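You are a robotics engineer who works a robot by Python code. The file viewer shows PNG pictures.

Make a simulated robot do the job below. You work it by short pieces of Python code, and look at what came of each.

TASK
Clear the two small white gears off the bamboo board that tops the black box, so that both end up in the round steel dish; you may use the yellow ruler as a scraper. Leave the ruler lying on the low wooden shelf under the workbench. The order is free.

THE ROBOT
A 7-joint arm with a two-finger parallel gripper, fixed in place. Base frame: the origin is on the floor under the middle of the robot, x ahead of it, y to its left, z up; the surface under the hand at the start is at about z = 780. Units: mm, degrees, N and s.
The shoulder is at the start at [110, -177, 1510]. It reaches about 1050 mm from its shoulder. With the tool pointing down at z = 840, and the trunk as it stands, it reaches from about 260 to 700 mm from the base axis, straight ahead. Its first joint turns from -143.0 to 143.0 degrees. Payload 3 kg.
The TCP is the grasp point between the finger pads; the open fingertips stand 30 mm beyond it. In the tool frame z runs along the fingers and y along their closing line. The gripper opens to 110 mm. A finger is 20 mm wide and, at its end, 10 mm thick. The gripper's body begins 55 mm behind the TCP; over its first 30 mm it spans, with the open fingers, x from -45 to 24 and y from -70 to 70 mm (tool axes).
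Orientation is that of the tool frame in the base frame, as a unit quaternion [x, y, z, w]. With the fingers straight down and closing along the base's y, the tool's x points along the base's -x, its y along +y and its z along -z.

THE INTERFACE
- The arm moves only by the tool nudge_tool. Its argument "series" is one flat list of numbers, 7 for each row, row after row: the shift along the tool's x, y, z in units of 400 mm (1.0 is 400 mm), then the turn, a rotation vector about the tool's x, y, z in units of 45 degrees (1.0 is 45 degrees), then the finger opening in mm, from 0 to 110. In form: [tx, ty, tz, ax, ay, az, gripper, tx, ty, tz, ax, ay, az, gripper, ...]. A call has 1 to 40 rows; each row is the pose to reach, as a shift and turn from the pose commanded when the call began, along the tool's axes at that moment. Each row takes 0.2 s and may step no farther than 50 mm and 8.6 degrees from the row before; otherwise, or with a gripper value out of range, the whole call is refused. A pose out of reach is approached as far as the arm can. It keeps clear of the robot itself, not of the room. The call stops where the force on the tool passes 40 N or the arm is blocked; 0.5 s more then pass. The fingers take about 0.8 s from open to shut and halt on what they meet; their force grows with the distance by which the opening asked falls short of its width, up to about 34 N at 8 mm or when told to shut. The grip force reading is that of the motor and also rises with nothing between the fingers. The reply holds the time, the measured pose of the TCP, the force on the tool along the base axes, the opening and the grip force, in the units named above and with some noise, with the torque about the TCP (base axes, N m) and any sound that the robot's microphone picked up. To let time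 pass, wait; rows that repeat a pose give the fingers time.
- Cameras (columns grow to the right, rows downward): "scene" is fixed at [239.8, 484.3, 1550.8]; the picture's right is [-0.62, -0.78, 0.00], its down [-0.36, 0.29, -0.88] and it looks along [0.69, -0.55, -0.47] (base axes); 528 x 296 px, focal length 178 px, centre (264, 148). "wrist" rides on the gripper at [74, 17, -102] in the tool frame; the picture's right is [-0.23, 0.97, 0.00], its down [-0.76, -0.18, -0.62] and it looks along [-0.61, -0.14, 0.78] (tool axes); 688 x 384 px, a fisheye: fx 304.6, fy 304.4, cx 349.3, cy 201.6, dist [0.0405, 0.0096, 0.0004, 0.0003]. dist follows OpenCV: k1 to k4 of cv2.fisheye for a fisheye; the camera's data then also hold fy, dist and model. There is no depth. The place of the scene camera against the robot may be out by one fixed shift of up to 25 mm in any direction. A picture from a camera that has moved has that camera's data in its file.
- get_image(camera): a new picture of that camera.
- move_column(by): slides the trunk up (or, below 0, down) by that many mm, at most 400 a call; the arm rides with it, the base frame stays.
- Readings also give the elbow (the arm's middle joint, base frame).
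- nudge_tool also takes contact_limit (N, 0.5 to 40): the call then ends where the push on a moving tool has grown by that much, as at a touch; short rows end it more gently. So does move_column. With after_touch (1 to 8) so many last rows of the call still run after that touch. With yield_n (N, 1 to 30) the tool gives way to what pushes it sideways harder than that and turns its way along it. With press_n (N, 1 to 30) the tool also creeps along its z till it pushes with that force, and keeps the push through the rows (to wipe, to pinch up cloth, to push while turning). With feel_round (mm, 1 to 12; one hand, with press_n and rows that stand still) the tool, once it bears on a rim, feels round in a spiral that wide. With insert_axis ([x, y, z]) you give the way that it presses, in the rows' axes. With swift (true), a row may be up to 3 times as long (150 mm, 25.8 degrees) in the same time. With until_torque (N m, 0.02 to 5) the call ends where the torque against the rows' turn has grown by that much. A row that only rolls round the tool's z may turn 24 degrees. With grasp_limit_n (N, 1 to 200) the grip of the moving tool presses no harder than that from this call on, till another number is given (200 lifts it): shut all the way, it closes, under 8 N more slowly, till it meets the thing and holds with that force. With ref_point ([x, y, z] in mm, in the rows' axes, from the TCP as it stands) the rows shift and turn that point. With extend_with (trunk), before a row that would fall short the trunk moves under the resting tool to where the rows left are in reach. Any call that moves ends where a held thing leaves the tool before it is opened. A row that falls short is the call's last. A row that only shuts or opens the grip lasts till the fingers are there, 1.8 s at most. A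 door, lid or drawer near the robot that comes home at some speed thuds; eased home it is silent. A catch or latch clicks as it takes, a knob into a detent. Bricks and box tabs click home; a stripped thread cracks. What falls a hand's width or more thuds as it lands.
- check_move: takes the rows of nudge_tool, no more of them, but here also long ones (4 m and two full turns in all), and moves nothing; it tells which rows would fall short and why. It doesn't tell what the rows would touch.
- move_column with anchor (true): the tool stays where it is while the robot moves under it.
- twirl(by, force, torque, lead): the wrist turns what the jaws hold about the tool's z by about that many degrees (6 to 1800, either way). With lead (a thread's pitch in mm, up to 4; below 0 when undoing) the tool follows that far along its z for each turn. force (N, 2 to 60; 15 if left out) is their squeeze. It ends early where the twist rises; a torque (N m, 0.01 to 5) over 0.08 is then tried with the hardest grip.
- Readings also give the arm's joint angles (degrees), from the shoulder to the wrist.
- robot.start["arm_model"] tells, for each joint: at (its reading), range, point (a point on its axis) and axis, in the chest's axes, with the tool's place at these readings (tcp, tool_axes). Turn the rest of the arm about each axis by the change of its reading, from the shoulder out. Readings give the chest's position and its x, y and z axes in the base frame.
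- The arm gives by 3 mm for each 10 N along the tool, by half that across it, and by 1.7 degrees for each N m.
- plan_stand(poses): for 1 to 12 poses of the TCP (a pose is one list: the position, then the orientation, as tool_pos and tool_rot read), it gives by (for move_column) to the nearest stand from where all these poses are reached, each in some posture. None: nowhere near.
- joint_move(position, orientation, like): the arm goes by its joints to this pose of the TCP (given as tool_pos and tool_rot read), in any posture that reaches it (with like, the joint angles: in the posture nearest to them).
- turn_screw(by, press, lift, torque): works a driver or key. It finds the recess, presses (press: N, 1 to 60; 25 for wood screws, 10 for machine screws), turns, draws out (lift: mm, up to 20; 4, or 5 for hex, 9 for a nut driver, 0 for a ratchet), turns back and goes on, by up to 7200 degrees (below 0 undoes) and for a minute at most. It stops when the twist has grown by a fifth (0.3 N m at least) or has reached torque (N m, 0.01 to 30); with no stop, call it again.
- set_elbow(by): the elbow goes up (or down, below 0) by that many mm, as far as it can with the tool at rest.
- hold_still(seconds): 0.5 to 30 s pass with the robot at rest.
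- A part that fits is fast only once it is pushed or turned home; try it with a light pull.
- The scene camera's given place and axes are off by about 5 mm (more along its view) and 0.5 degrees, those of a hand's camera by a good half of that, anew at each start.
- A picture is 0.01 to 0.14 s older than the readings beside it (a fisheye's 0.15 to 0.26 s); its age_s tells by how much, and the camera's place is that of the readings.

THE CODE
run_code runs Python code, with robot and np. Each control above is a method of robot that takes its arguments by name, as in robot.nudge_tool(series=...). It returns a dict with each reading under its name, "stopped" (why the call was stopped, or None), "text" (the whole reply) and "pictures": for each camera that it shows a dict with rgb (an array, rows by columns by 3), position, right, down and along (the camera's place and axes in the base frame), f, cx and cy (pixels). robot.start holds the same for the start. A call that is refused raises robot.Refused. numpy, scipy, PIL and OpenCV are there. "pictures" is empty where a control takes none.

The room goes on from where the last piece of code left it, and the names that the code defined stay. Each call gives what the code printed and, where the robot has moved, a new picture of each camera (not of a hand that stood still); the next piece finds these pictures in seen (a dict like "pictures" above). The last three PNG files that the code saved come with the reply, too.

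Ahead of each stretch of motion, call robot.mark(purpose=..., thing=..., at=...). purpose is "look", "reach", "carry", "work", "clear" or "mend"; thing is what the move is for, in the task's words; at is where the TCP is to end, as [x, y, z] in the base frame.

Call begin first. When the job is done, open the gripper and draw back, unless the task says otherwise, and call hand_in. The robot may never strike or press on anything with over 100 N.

Request:
begin()

```text
The code runs in /workdir/runs/start0.
time_s: 0.0
tool_pos: [755.9, -101.0, 1212.6]
tool_rot: [0.0, 1.0, 0.001, -0.001]
contact_force: [0.1, -0.9, 0.0]
moment: [0.02, 0.01, 0.03]
opening: 109.8
gripper_force: 0.1
joint angles: [31.3, 37.5, -25.1, -0.7, 17.4, -33.8, 20.4]
elbow: [549.0, -176.4, 1461.5]
trunk travel left (down, up): [-816.0, 74.0]
chest position: [3.9, -1.9, 1424.6]
chest axes: [[1.0, -0.0002, -0.0024], [0.0002, 1.0, 0.0014], [0.0024, -0.0014, 1.0]]
at 0 s; pictures: scene, wrist
```

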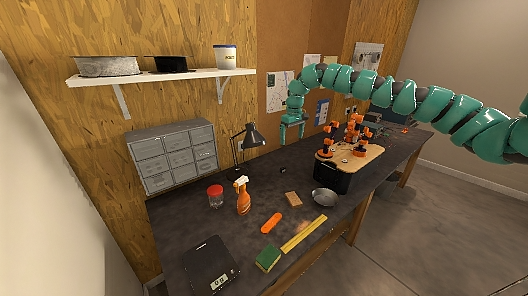

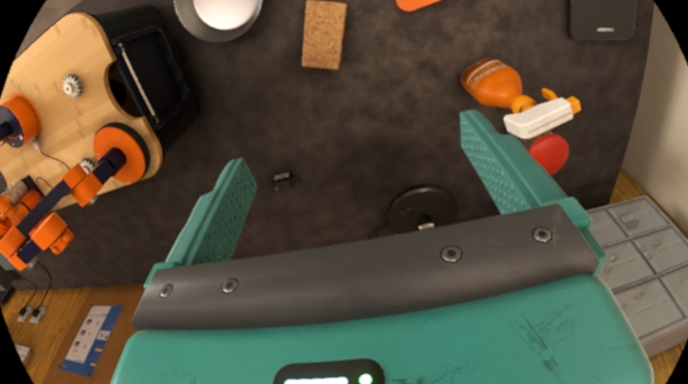

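```python
import cv2, json
from PIL import Image
print({k:v for k,v in robot.start.items() if k not in ('pictures',)})
for k,p in robot.start['pictures'].items():
    print(k,{a:b for a,b in p.items() if a!='rgb'})
def save(p,name,box=None,s=3):
    im=Image.fromarray(p['rgb'] if isinstance(p,dict) else p)
    if box: im=im.crop(box)
    im=im.resize((int(im.width*s),int(im.height*s)),Image.LANCZOS); im.save(name)
S0=robot.start['pictures']['scene']; W0=robot.start['pictures']['wrist']
save(S0,'a.png',None,3)
save(S0,'b.png',(240,100,440,296),6)
save(W0,'c.png',None,2.2)
```

```text
{'stopped': None, 'text': 'time_s: 0.0\ntool_pos: [755.9, -101.0, 1212.6]\ntool_rot: [0.0, 1.0, 0.001, -0.001]\ncontact_force: [0.1, -0.9, 0.0]\nmoment: [0.02, 0.01, 0.03]\nopening: 109.8\ngripper_force: 0.1\njoint angles: [31.3, 37.5, -25.1, -0.7, 17.4, -33.8, 20.4]\nelbow: [549.0, -176.4, 1461.5]\ntrunk travel left (down, up): [-816.0, 74.0]\nchest position: [3.9, -1.9, 1424.6]\nchest axes: [[1.0, -0.0002, -0.0024], [0.0002, 1.0, 0.0014], [0.0024, -0.0014, 1.0]]', 'time_s': 0.0, 'tool_pos': [755.9, -101.0, 1212.6], 'tool_rot': [0.0, 1.0, 0.001, -0.001], 'contact_force': [0.1, -0.9, 0.0], 'moment': [0.02, 0.01, 0.03], 'opening': 109.8, 'gripper_force': 0.1, 'joint angles': [31.3, 37.5, -25.1, -0.7, 17.4, -33.8, 20.4], 'elbow': [549.0, -176.4, 1461.5], 'trunk travel left (down, up)': [-816.0, 74.0], 'chest position': [3.9, -1.9, 1424.6], 'chest axes': [[1.0, -0.0002, -0.0024], [0.0002, 1.0, 0.0014], [0.0024, -0.0014, 1.0]], 'arm_model': {'at': [31.26, 37.48, -25.13, -0.67, 17.37, -33.83, 20.36], 'range': [[-141.0, 141.0], [-24.0, 37.0], [-36.0, 36.0], [-17.0, 37.0], [-164.0, 164.0], [-39.0, 39.0], [-172.0, 172.0]], 'point': [[106.4, -175.0, 85.6], [194.4, -228.5, -67.7], [306.8, -264.3, -20.0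], [543.7, -173.8, 39.7], [603.5, -151.6, 52.9], [748.6, -98.0, -13.8], [748.8, -98.1, -73.8]], 'axis': [[0.0024, -0.0014, -1.0], [-1.5569, -2.5644, 0.0], [0.6567, -0.3987, -1.8466], [1.1004, -3.6597, 1.1815], [0.918, 0.3412, 0.2019], [1.0434, -2.8127, 0.0095], [0.0039, -0.002, -1.0]], 'slides': [False, False, False, False, False, False, False], 'tcp': [749.3, -98.4, -208.8], 'tool_axes': [[-1.0, 0.0001, -0.0039], [0.0001, 1.0, -0.002], [0.0039, -0.002, -1.0]]}}
scene {'position': array([ 239.8,  484.3, 1550.8]), 'right': array([-0.6214, -0.7835,  0.    ]), 'down': array([-0.3649,  0.2894, -0.8849]), 'along': array([ 0.6933, -0.5499, -0.4657]), 'f': 178.3, 'cx': 264.0, 'cy': 148.0, 'age_s': 0.072}
wrist {'position': array([ 683.3,  -85.6, 1314.6]), 'right': array([2.267e-01, 9.740e-01, 8.000e-04]), 'down': array([ 0.7622, -0.1779,  0.6225]), 'along': array([ 0.6064, -0.1406, -0.7827]), 'f': 304.6, 'cx': 349.3, 'cy': 201.6, 'fy': 304.4, 'dist': array([0.0405, 0.0096, 0.0004, 0.0003]), 'model': 'fisheye', 'age_s': 0.223}
at 0 s; pictures: a.png, b.png, c.png
```

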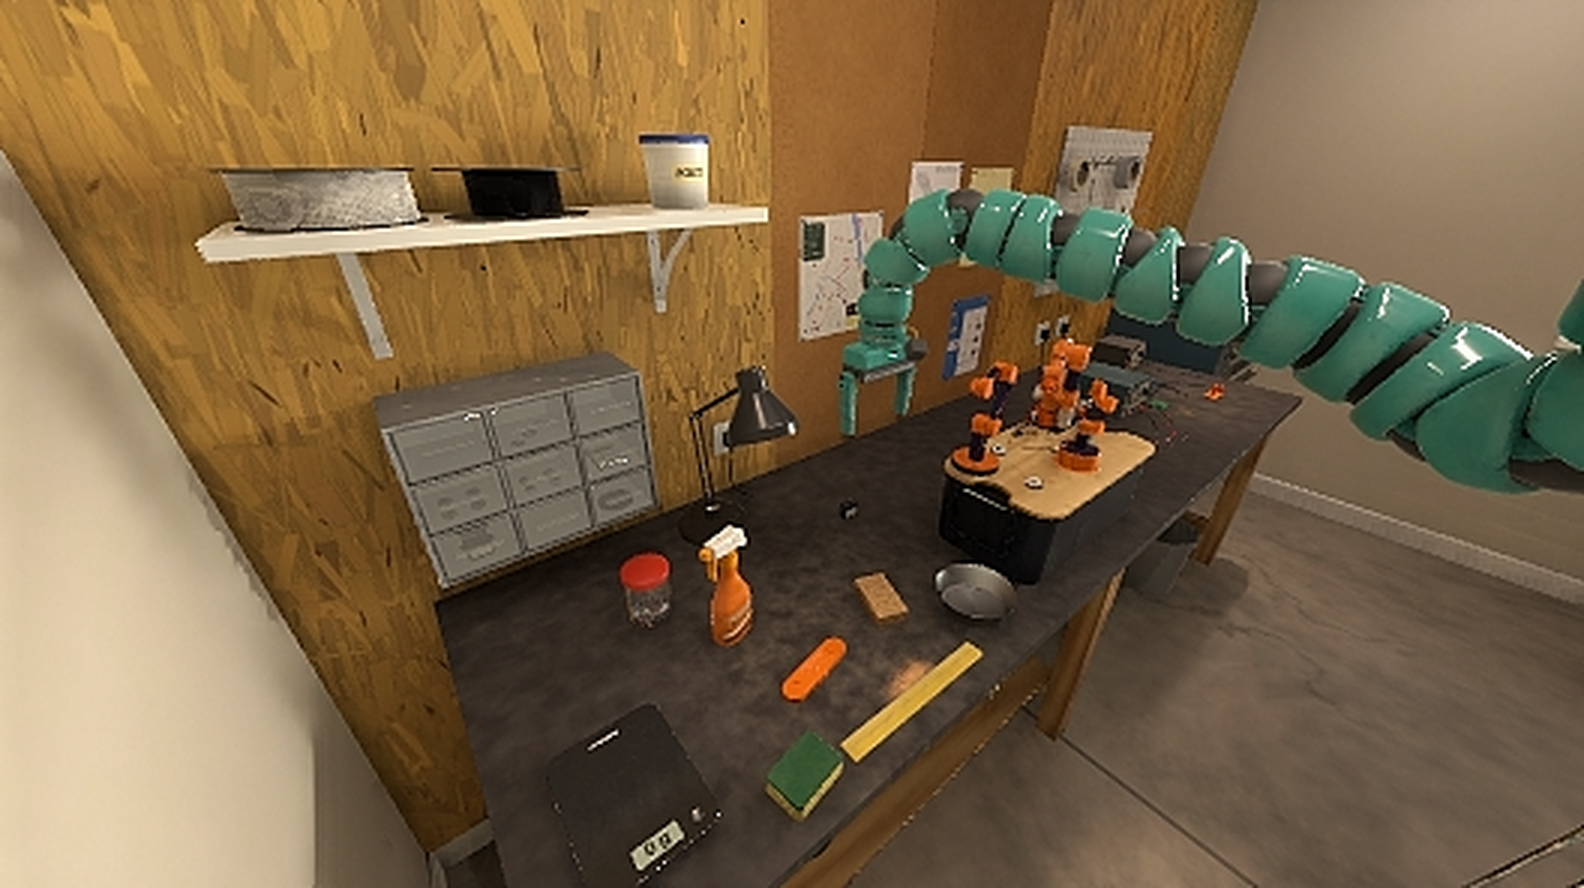

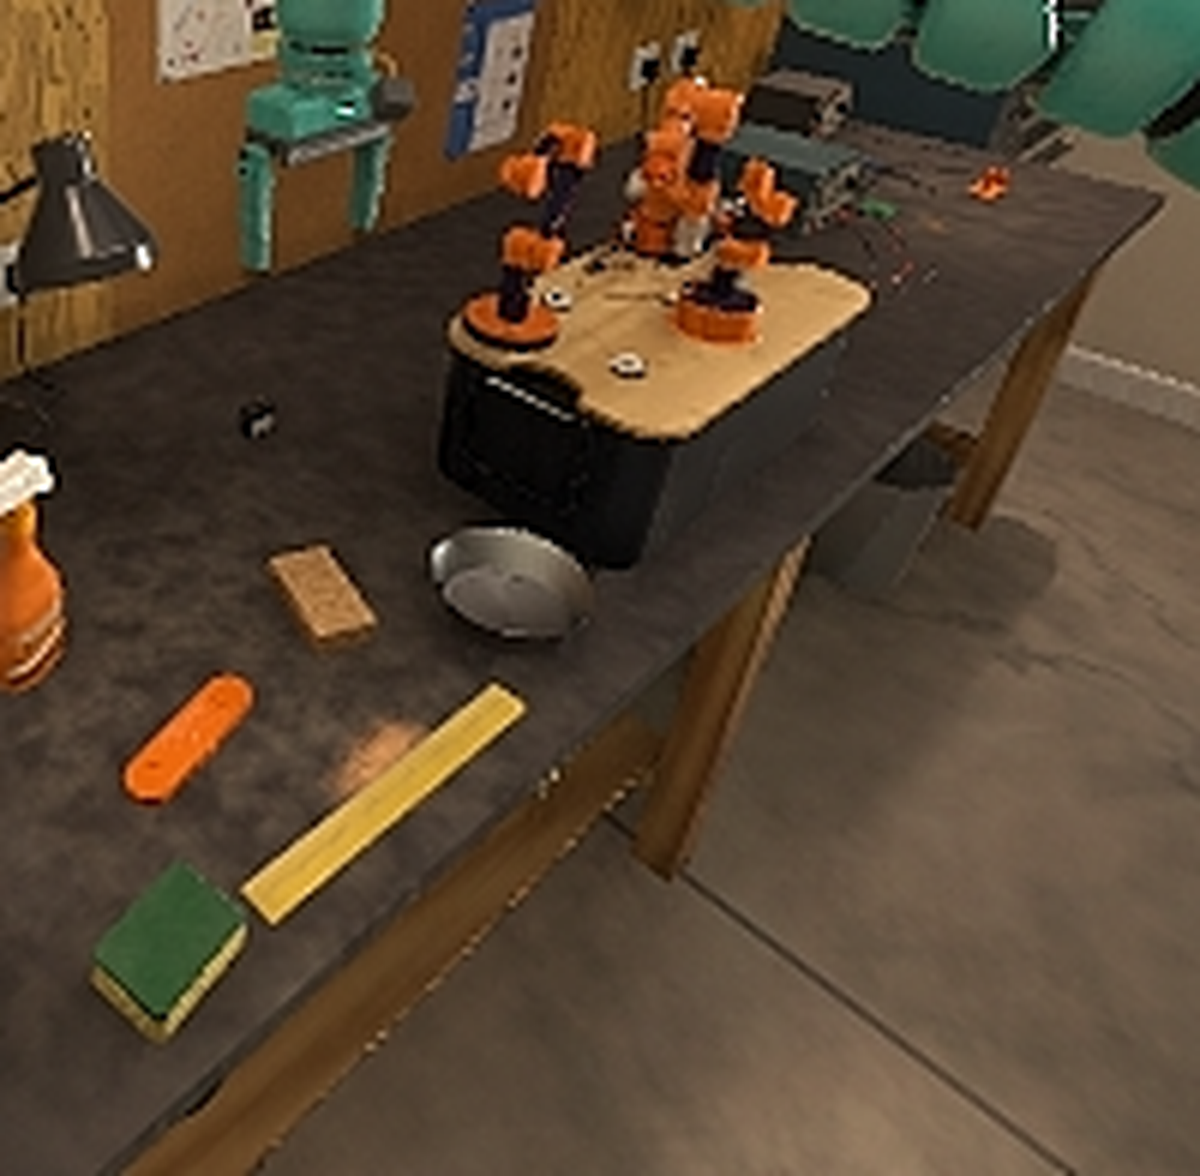

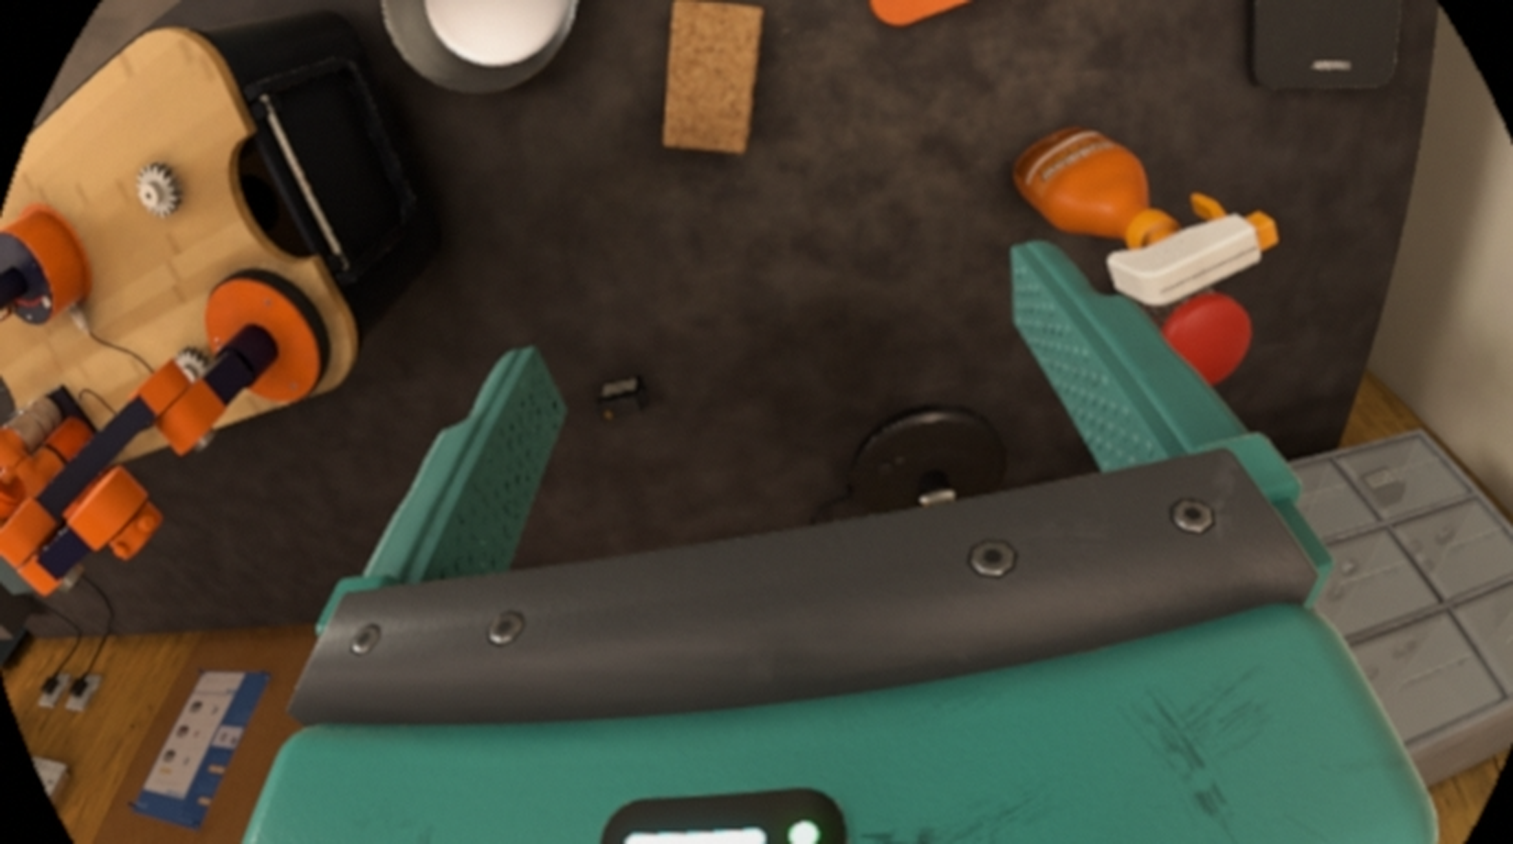

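```python
from scipy.spatial.transform import Rotation as R, Slerp
np.set_printoptions(precision=1,suppress=True)
def ray(p,u,v):
    if p.get('model')=='fisheye':
        x=(u-p['cx'])/p['f']; y=(v-p['cy'])/p['fy']; td=np.hypot(x,y); k=p['dist']; t=td
        for _ in range(20):
            t=td/(1+k[0]*t**2+k[1]*t**4+k[2]*t**6+k[3]*t**8)
        s=np.sin(t)/max(td,1e-9); d=np.array([x*s,y*s,np.cos(t)])
    else:
        d=np.array([(u-p['cx'])/p['f'],(v-p['cy'])/p['f'],1])
    d=d[0]*np.array(p['right'])+d[1]*np.array(p['down'])+d[2]*np.array(p['along'])
    return np.array(p['position'],float),d/np.linalg.norm(d)
def onz(p,u,v,z):
    o,d=ray(p,u,v); return o+d*(z-o[2])/d[2]
def proj(p,X):
    X=np.asarray(X,float); D=X-p['position']
    x=D@p['right']; y=D@p['down']; z=D@p['along']
    if p.get('model')=='fisheye':
        r=np.hypot(x,y); t=np.arctan2(r,z); k=p['dist']
        td=t*(1+k[0]*t**2+k[1]*t**4+k[2]*t**6+k[3]*t**8)
        return np.stack([p['cx']+p['f']*td*x/np.maximum(r,1e-9),p['cy']+p['fy']*td*y/np.maximum(r,1e-9)],-1)
    return np.stack([p['cx']+p['f']*x/z,p['cy']+p['f']*y/z],-1)
def tri(*obs):
    A=np.zeros((3,3));b=np.zeros(3);rs=[ray(*o) for o in obs]
    for o,d in rs:
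        M=np.eye(3)-np.outer(d,d);A+=M;b+=M@o
    X=np.linalg.solve(A,b)
    return X,[round(float(np.linalg.norm(np.cross(X-o,d))),1) for o,d in rs]
def avg(cam,n=6):
    ps=[robot.get_image(camera=cam)['pictures'][cam] for _ in range(n)]
    p=dict(ps[-1]); p['rgb']=np.mean([q['rgb'].astype(float) for q in ps],0).round().astype(np.uint8)
    for k in('position','right','down','along'): p[k]=np.mean([q[k] for q in ps],0)
    return p
def zoom(p,name,box,s=6,step=10,gam=1.0,pts=None):
    a=(p['rgb'] if isinstance(p,dict) else p)[box[1]:box[3],box[0]:box[2]]
    a=(255*(a/255.)**gam).astype(np.uint8)
    a=cv2.resize(a,None,fx=s,fy=s,interpolation=cv2.INTER_CUBIC).copy()
    for u in range((box[0]//step+1)*step,box[2],step):
        x=int((u-box[0]+.5)*s); cv2.line(a,(x,0),(x,8),(0,255,255),1); cv2.putText(a,str(u),(x-12,20),0,.38,(0,255,255),1)
        for v in range((box[1]//step+1)*step,box[3],step):
            cv2.circle(a,(x,int((v-box[1]+.5)*s)),1,(0,255,255),-1)
    for v in range((box[1]//step+1)*step,box[3],step):
        y=int((v-box[1]+.5)*s); cv2.putText(a,str(v),(0,y+4),0,.38,(0,255,255),1)
    if pts is not None:
        for q in pts:
            cv2.circle(a,(int((q[0]-box[0]+.5)*s),int((q[1]-box[1]+.5)*s)),2,(255,0,255),-1)
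    Image.fromarray(a).save(name)
def ortho(p,name,z,xr,yr,s=2,step=50,gam=1.0):
    # top view: up = +x, left = +y
    xs=np.arange(xr[1],xr[0],-1/s); ys=np.arange(yr[1],yr[0],-1/s)
    X,Y=np.meshgrid(xs,ys,indexing='ij'); uv=proj(p,np.stack([X,Y,np.full_like(X,z)],-1)).astype(np.float32)
    a=cv2.remap(p['rgb'],uv[...,0],uv[...,1],cv2.INTER_CUBIC); a=(255*(a/255.)**gam).astype(np.uint8).copy()
    for x in range(int(np.ceil(xr[0]/step))*step,xr[1],step):
        r=int((xr[1]-x)*s); cv2.putText(a,str(x),(0,r+4),0,.4,(0,255,255),1)
        for y in range(int(np.ceil(yr[0]/step))*step,yr[1],step):
            c=int((yr[1]-y)*s); cv2.drawMarker(a,(c,r),(0,255,255),0,6,1); cv2.putText(a,str(y),(c-15,12),0,.4,(0,255,255),1)
    if name: Image.fromarray(a).save(name)
    return a
S0=avg('scene');W0=avg('wrist')
zoom(S0,'a.png',(300,100,400,215),10)
zoom(W0,'b.png',(0,0,280,290),4,20)
ortho(S0,'c.png',780,(300,1300),(-900,500),1,100,0.7)
```

```text
at 0 s; pictures: a.png, b.png, c.png
```

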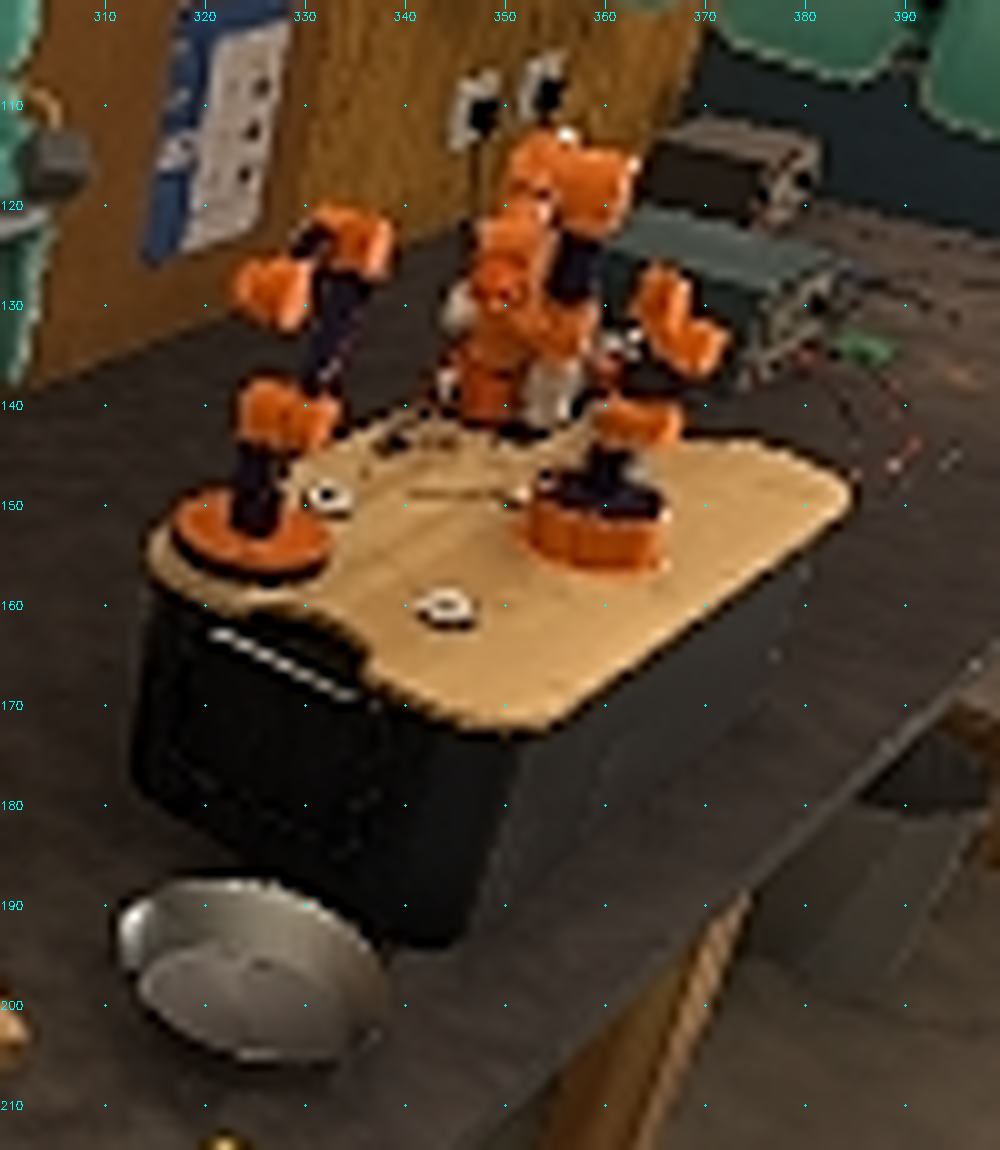

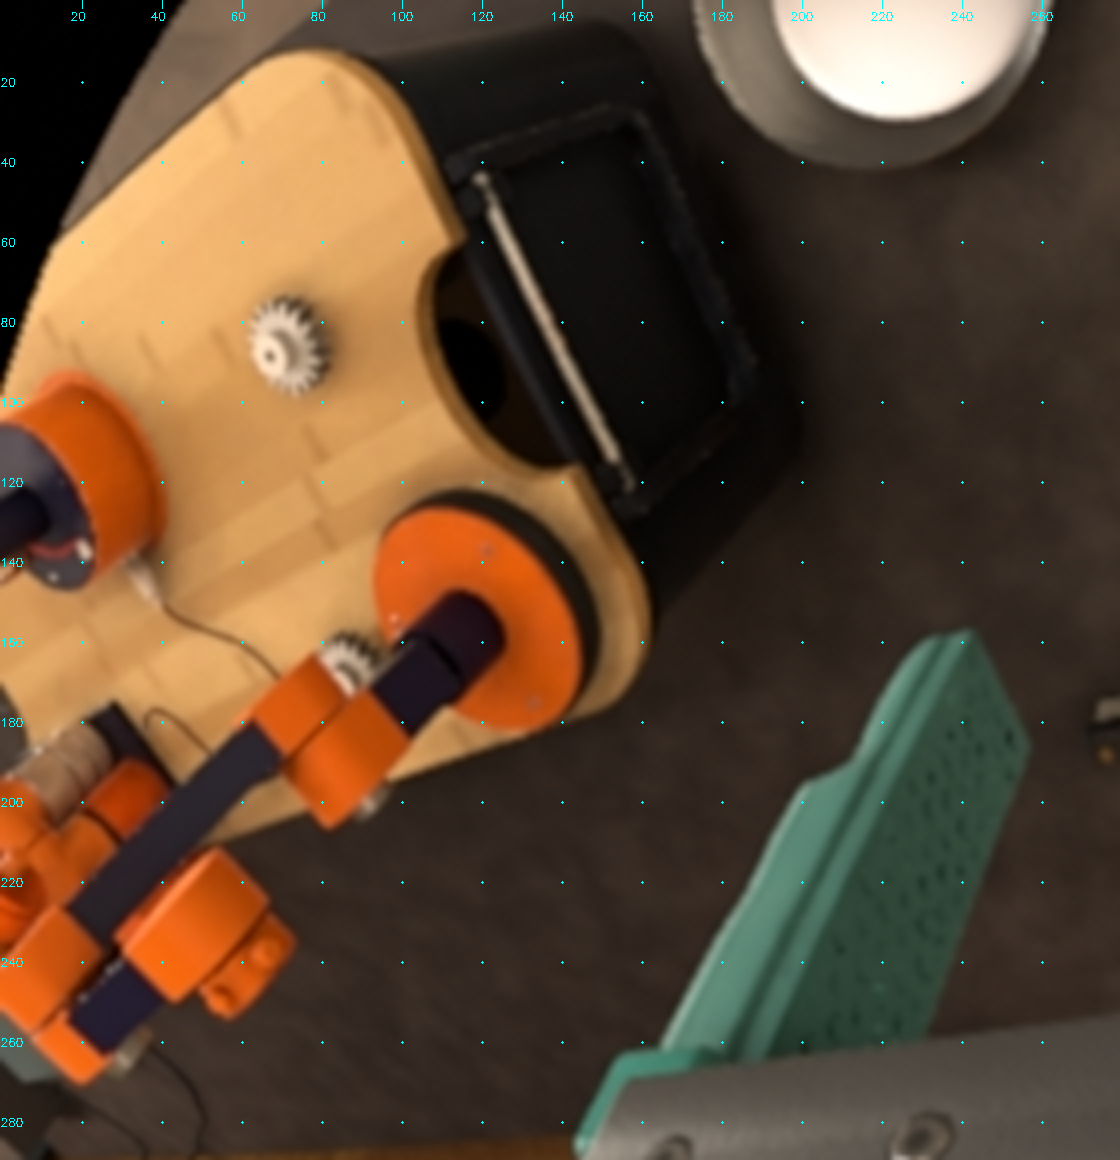

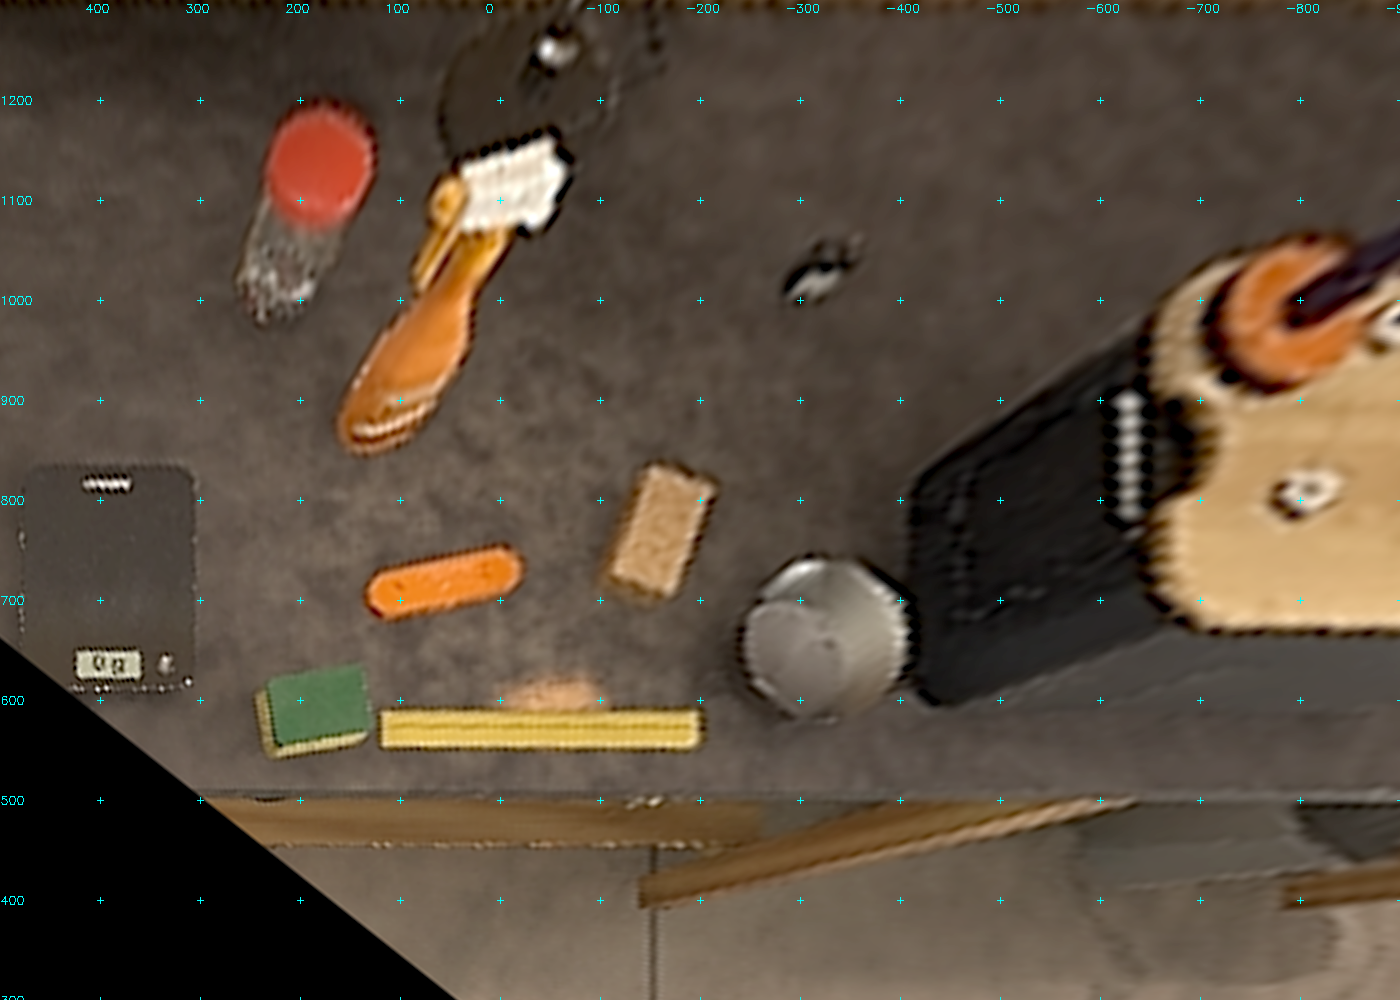

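```python
print('g1',tri((S0,344.3,160),(W0,68,88)))
print('g2',tri((S0,332.3,149),(W0,85,167.5)))
print('cork',tri((S0,240+320/6-.5,100+547/6-.5),(W0,665/2.2-.5,147/2.2-.5)),tri((S0,240+270/6-.5,100+560/6-.5),(W0,744/2.2-.5,152/2.2-.5)))
print('handle',tri((S0,321,163),(W0,153,114)),tri((S0,334.5,169),(W0,122,50)))
print('redcap',tri((S0,645/3-.5,571/3-.5),(W0,1207/2.2-.5,337/2.2-.5)))
print('arm j1',tri((S0,328,140),(W0,80,185)))
print('arm top',tri((S0,335,122),(W0,12,248)))
print('arm end',tri((S0,326.5,128),(W0,52,233)))
print('disc',tri((S0,325,152),(W0,119,154)))
print('leg foot',onz(S0,240+672/6,100+878/6,0),onz(S0,240+638/6,100+856/6,0))
ortho(W0,'a.png',780,(500,1300),(-700,500),1,100,0.7)
ortho(W0,'b.png',935,(500,1000),(-800,-300),2,50,0.7)
zoom(S0,'c.png',(240,200,400,296),8,10,0.55)
```

```text
g1 (array([ 657.7, -469.2,  987.1]), [3.1, 3.1])
g2 (array([ 771. , -514.3, 1000.2]), [3.3, 3.3])
cork (array([ 785.3, -182.9,  811.7]), [7.5, 7.5]) (array([ 803.2, -127.7,  812. ]), [6.4, 6.4])
handle (array([ 749.9, -376.1,  955.8]), [4.2, 4.2]) (array([ 652.8, -365.2,  968.6]), [4.1, 4.1])
redcap (array([999.6, 222. , 883.3]), [9.3, 9.3])
arm j1 (array([ 760.9, -418.8, 1094.3]), [0.7, 0.7])
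arm top (array([ 761.3, -459.9, 1194.1]), [4.8, 4.8])
arm end (array([ 764.9, -386. , 1176.8]), [1.7, 1.7])
disc (array([ 770.6, -428. , 1005.4]), [0.5, 0.5])
leg foot [ 541.2 -779.1    0. ] [ 592.2 -772.3    0. ]
at 0 s; pictures: a.png, b.png, c.png
```

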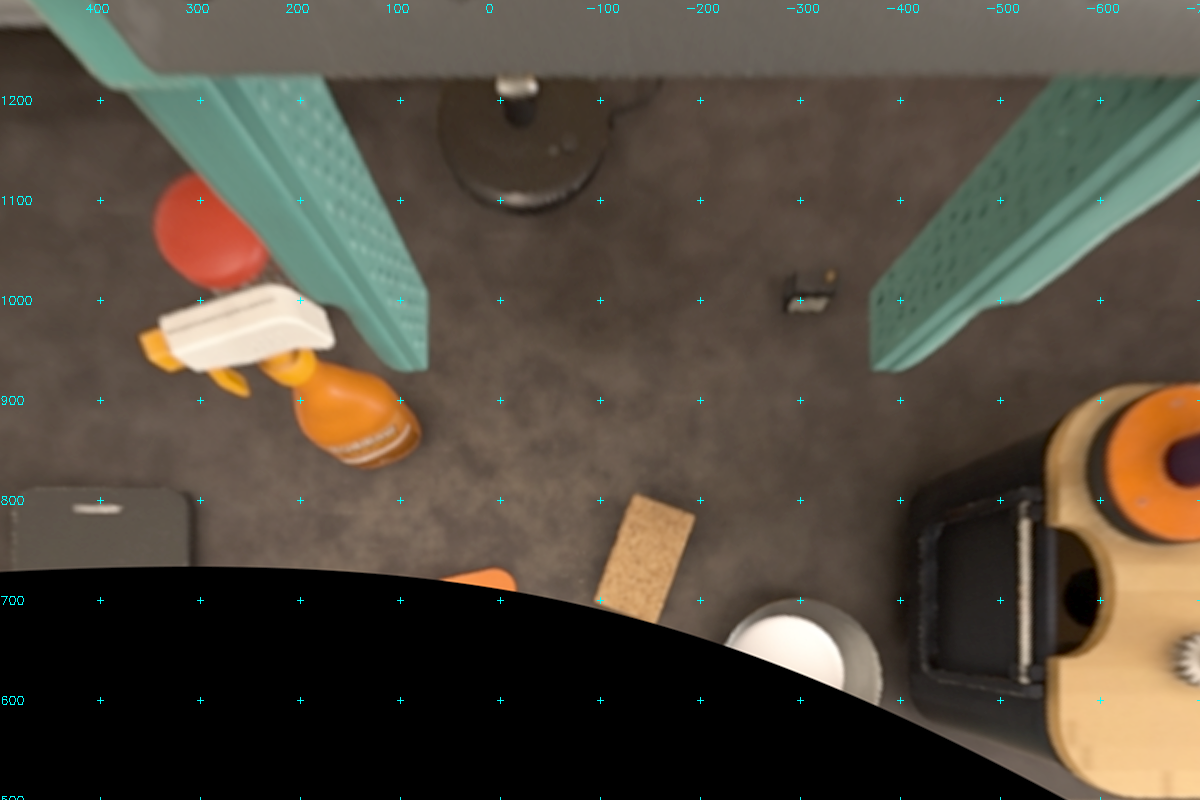

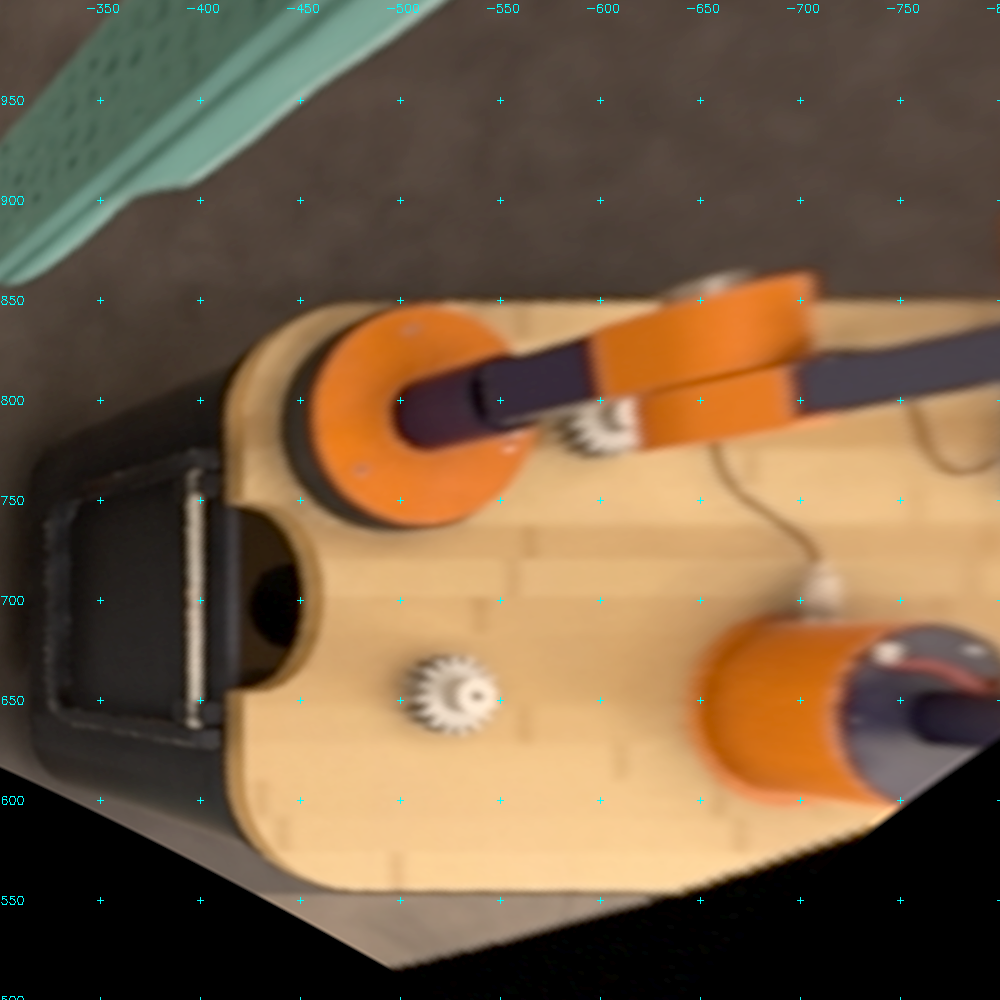

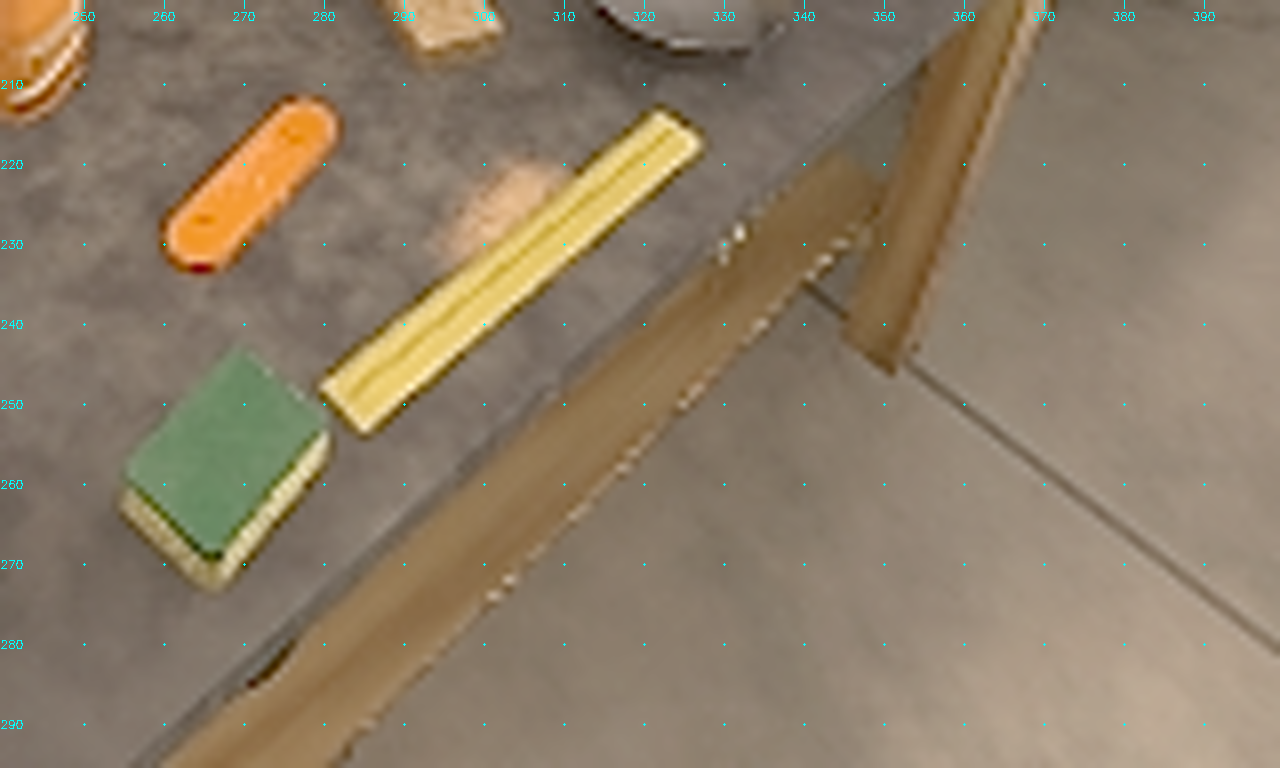

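```python
T=np.array(robot.start['tool_pos'])
pts=[T+[dx,sy*dy,-30] for dx in(-10,10) for sy in(-1,1) for dy in (55,65)]
zoom(S0,'a.png',(265,55,335,155),10,10,0.8,proj(S0,np.array(pts)))
zoom(W0,'b.png',(260,0,688,260),3,20,0.7)
zoom(S0,'c.png',(175,155,310,296),8,10,0.7)
print(robot.start['arm_model'])
```

```text
{'at': [31.26, 37.48, -25.13, -0.67, 17.37, -33.83, 20.36], 'range': [[-141.0, 141.0], [-24.0, 37.0], [-36.0, 36.0], [-17.0, 37.0], [-164.0, 164.0], [-39.0, 39.0], [-172.0, 172.0]], 'point': [[106.4, -175.0, 85.6], [194.4, -228.5, -67.7], [306.8, -264.3, -20.0], [543.7, -173.8, 39.7], [603.5, -151.6, 52.9], [748.6, -98.0, -13.8], [748.8, -98.1, -73.8]], 'axis': [[0.0024, -0.0014, -1.0], [-1.5569, -2.5644, 0.0], [0.6567, -0.3987, -1.8466], [1.1004, -3.6597, 1.1815], [0.918, 0.3412, 0.2019], [1.0434, -2.8127, 0.0095], [0.0039, -0.002, -1.0]], 'slides': [False, False, False, False, False, False, False], 'tcp': [749.3, -98.4, -208.8], 'tool_axes': [[-1.0, 0.0001, -0.0039], [0.0001, 1.0, -0.002], [0.0039, -0.002, -1.0]]}
at 0 s; pictures: a.png, b.png, c.png
```

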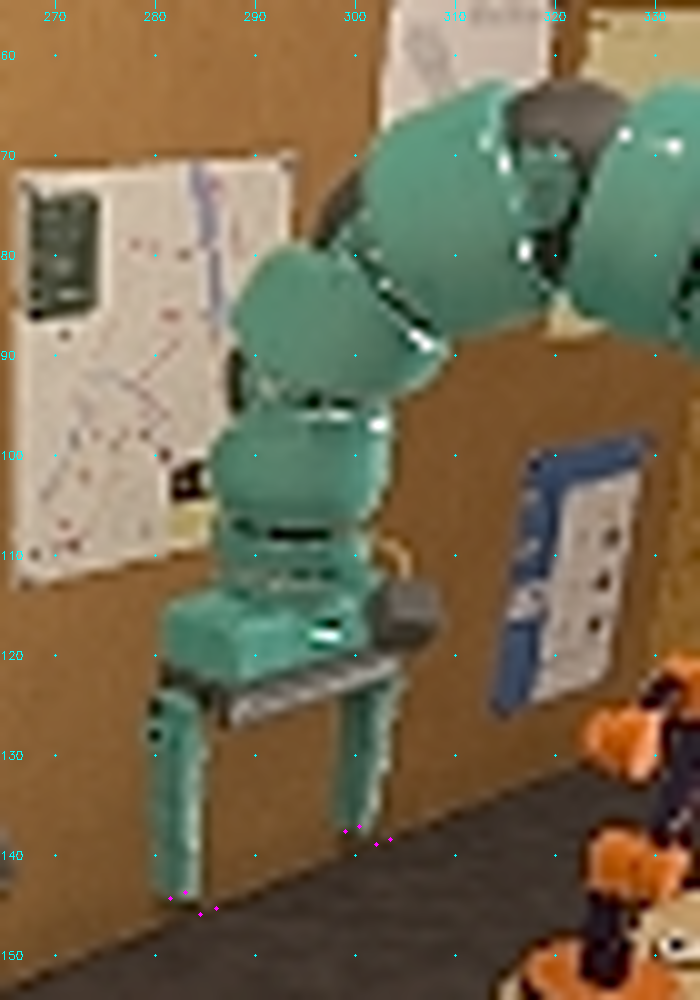

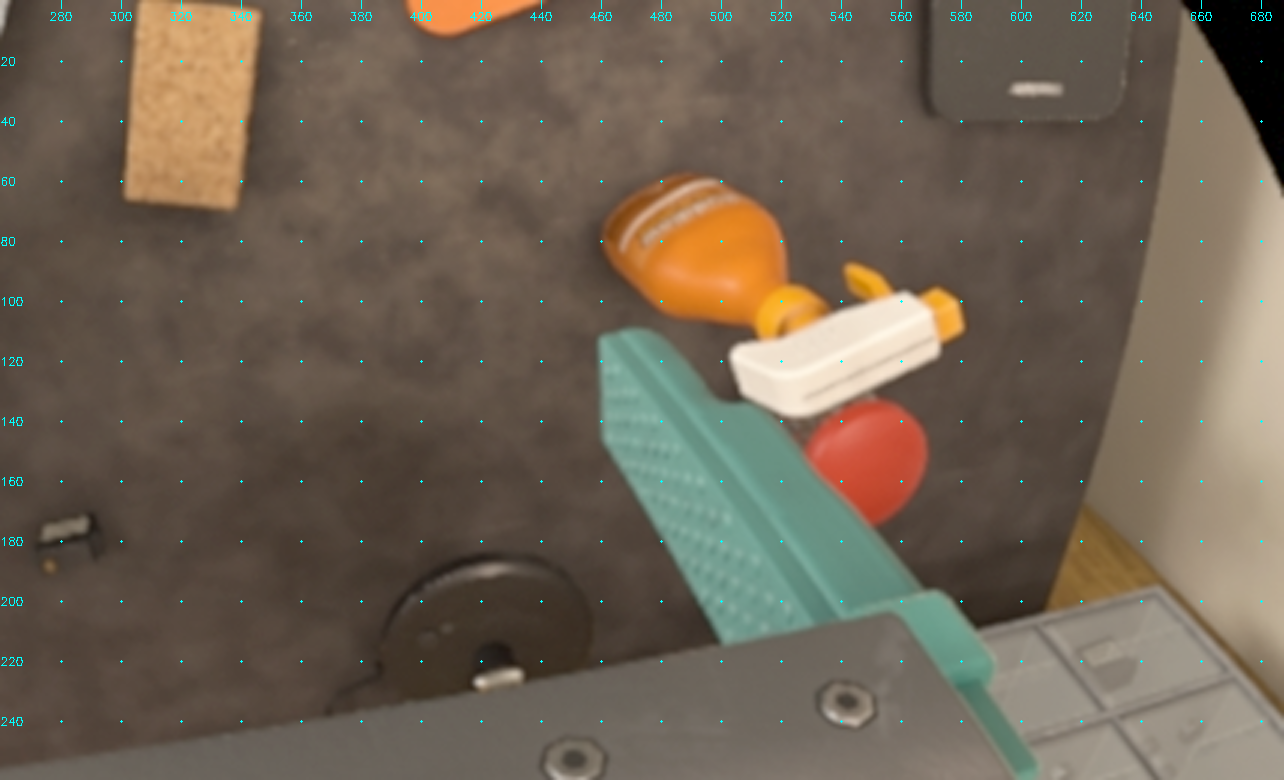

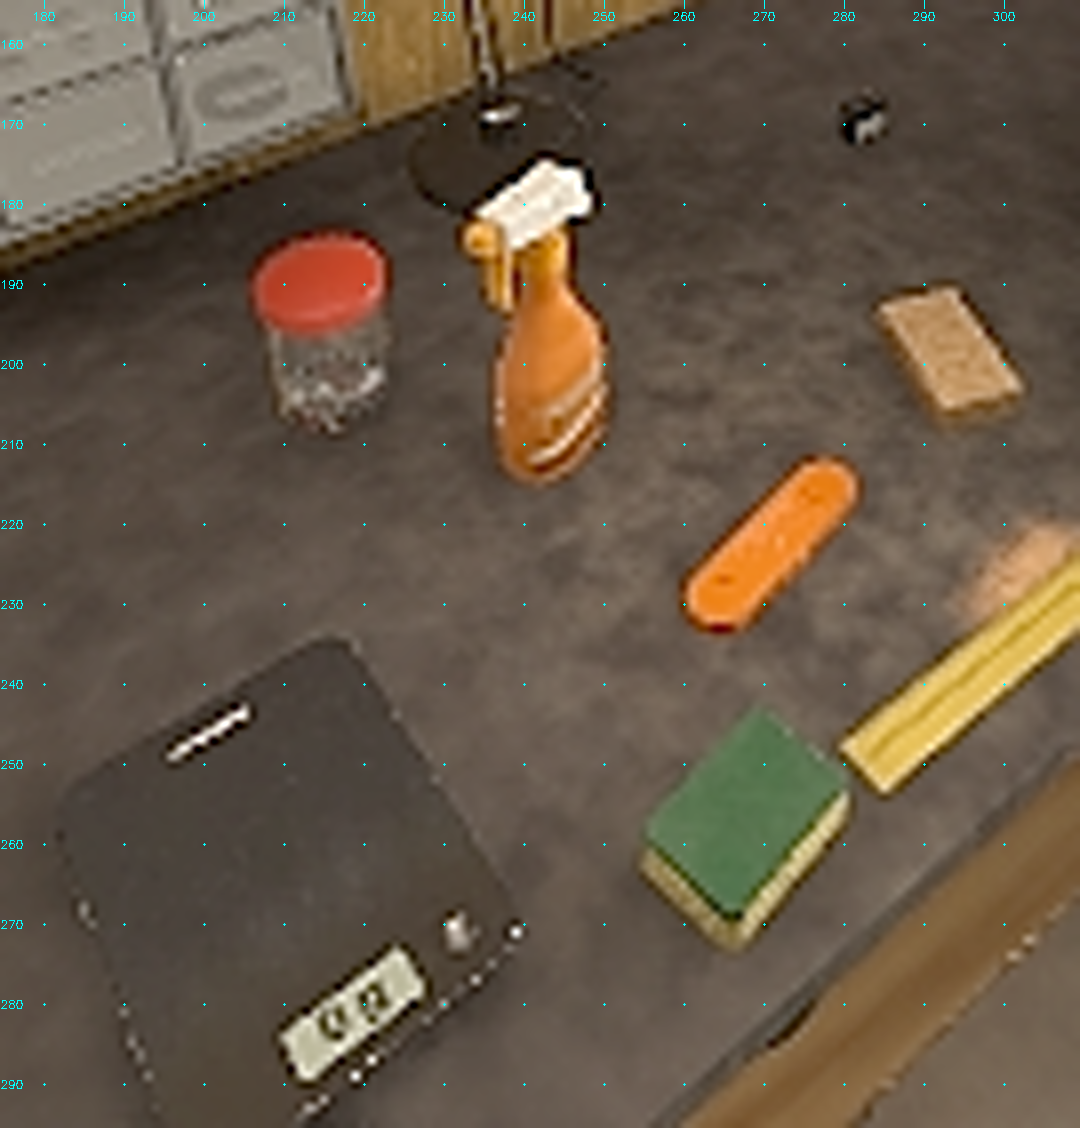

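```python
from scipy.optimize import least_squares
pairs=[((344.3,159.6),(67,88)),((293.6,190.3),(301.5,66)),((284.2,192.6),(338,69.5)),((200.5,246),(605,29.3)),((214.6,189.3),(550,154)),((282.8,170),(281,175.5)),((236.7,168.8),(426,225.5)),((327.7,166),(138,83)),((234.3,184),(576,104))]
def adj(p,x):
    q=dict(p); Rm=R.from_rotvec(np.radians(x[3:6])); q['position']=np.array(p['position'])+x[:3]
    for k in('right','down','along'): q[k]=Rm.apply(p[k])
    return q
def res(x):
    q=adj(S0,x); r=[]
    for i,(a,b) in enumerate(pairs):
        X=x[6+3*i:9+3*i]; r+=list((proj(q,X)-a)/.5)+list((proj(W0,X)-b)/1.2)
    r+=list((proj(q,T+[0,59,-30])-[282.2,144.2])/.5)+list((proj(q,T+[0,-59,-30])-[299.8,137.6])/.5)
    r+=list(x[:3]/15)+list(x[3:6]/.5)
    return np.array(r)
x0=np.r_[np.zeros(6),np.concatenate([tri((S0,*a),(W0,*b))[0] for a,b in pairs])]
so=least_squares(res,x0); SC=so.x[:6]; print(np.round(SC,2).tolist(),so.cost); print(so.x[6:].reshape(-1,3))
S=adj(S0,SC)
print('g2',tri((S,332.3,149),(W0,85,167.5)))
print('arm j1',tri((S,328,140),(W0,80,185)))
print('arm top',tri((S,335,122),(W0,12,248)))
print('arm end',tri((S,326.5,128),(W0,52,233)))
print('ruler',[onz(S,*u,783) for u in[(279.6,248),(285,254),(327.5,217.5),(322,213)]])
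print('edge',onz(S,310,248,780),onz(S,345,215,780))
print('leg',onz(S,351,246.3,0),onz(S,345,242,0))
for z in(150,200,250,300,350): print(z,onz(S,283,293,z),onz(S,345,229.5,z),onz(S,345,218.5,z),onz(S,274,283,z))
# arm model
def Rx(a):return R.from_euler('x',a,degrees=True).as_matrix()
def Ry(a):
    c,s=np.cos(np.radians(a)),np.sin(np.radians(a));return np.array([[c,0,s],[0,1,0],[-s,0,c]])
def Rz(a):
    c,s=np.cos(np.radians(a)),np.sin(np.radians(a));return np.array([[c,-s,0],[s,c,0],[0,0,1]])
def Rx(a):
    c,s=np.cos(np.radians(a)),np.sin(np.radians(a));return np.array([[1,0,0],[0,c,-s],[0,s,c]])
CA=np.array(robot.start['chest axes']).T
def fk(q,chest):
    p=np.array(chest)+CA@np.array([106.4,-175,85.6]); M=np.diag([-1.,1,-1]); P=[p]
    M=M@Rz(q[0]); p=p+85*M[:,2];P.append(p)
    for i in range(3): M=M@Ry(-q[1]); p=p+65.1*M[:,2];P.append(p)
    for i in range(2): M=M@Rx(q[2]); p=p+65.1*M[:,2];P.append(p)
    for i in range(4): M=M@Ry(-q[3]); p=p+65.1*M[:,2];P.append(p)
    M=M@Rz(q[4]); p=p+60*M[:,2];P.append(p)
    for L in(65,65,60): M=M@Ry(-q[5]); p=p+L*M[:,2];P.append(p)
    M=M@Rz(q[6]); p=p+135*M[:,2];P.append(p)
    return np.array(P),M
P,M=fk(robot.start['arm_model']['at'],robot.start['chest position']);print(P);print(np.round(M,3).tolist())
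```

```text
[0.62, -9.09, -4.77, -0.4, 0.64, 0.14] 2.677961259457275
[[ 655.4 -477.5  985.5]
 [ 777.7 -187.1  816. ]
 [ 799.5 -131.1  812.8]
 [ 787.8  384.5  799.9]
 [ 988.3  215.3  890.2]
 [ 983.1 -297.7  802.1]
 [1165.   -22.1  828.5]
 [ 699.2 -380.2  955.1]
 [ 841.3  169.1  998.9]]
g2 (array([ 773.5, -532.8,  989.9]), [0.6, 0.6])
arm j1 (array([ 764.2, -437. , 1084.4]), [2.6, 2.6])
arm top (array([ 765.2, -478.9, 1187.3]), [4.4, 4.4])
arm end (array([ 770.9, -408.4, 1166.8]), [2.0, 2.0])
ruler [array([576.7, 109.6, 783. ]), array([542.7, 109.4, 783. ]), array([ 544.5, -204.5,  783. ]), array([ 580.7, -206.9,  783. ])]
edge [494.7   0.7 780. ] [ 497.5 -296.8  780. ]
leg [ 533.7 -791.9    0. ] [ 590.  -787.7    0. ]
150 [614.8  -2.  150. ] [ 621.  -778.4  150. ] [ 686.3 -892.3  150. ] [695.1   6.7 150. ]
200 [601.4  15.1 200. ] [ 607.4 -733.5  200. ] [ 670.3 -843.3  200. ] [678.9  23.5 200. ]
250 [588.   32.2 250. ] [ 593.7 -688.6  250. ] [ 654.3 -794.3  250. ] [662.6  40.3 250. ]
300 [574.6  49.3 300. ] [ 580.1 -643.7  300. ] [ 638.4 -745.4  300. ] [646.3  57.  300. ]
350 [561.2  66.4 350. ] [ 566.5 -598.8  350. ] [ 622.4 -696.4  350. ] [630.   73.8 350. ]
[[ 110.5 -177.  1509.7]
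 [ 110.5 -177.  1424.7]
 [ 144.3 -197.6 1373. ]
 [ 198.1 -230.2 1356.1]
 [ 249.5 -261.4 1381. ]
 [ 310.4 -266.1 1403.5]
 [ 369.3 -243.3 1419.4]
 [ 428.4 -220.6 1434.6]
 [ 487.7 -198.1 1449. ]
 [ 547.3 -175.7 1462.8]
 [ 607.1 -153.5 1475.9]
 [ 662.2 -133.  1487.9]
 [ 718.6 -112.1 1463.3]
 [ 752.6  -99.6 1409.3]
 [ 752.7  -99.6 1349.3]
 [ 752.9  -99.7 1214.3]]
[[-1.0, 0.0, 0.002], [0.0, 1.0, -0.001], [-0.002, -0.001, -1.0]]
at 0 s; pictures: none, as the robot has not moved
```

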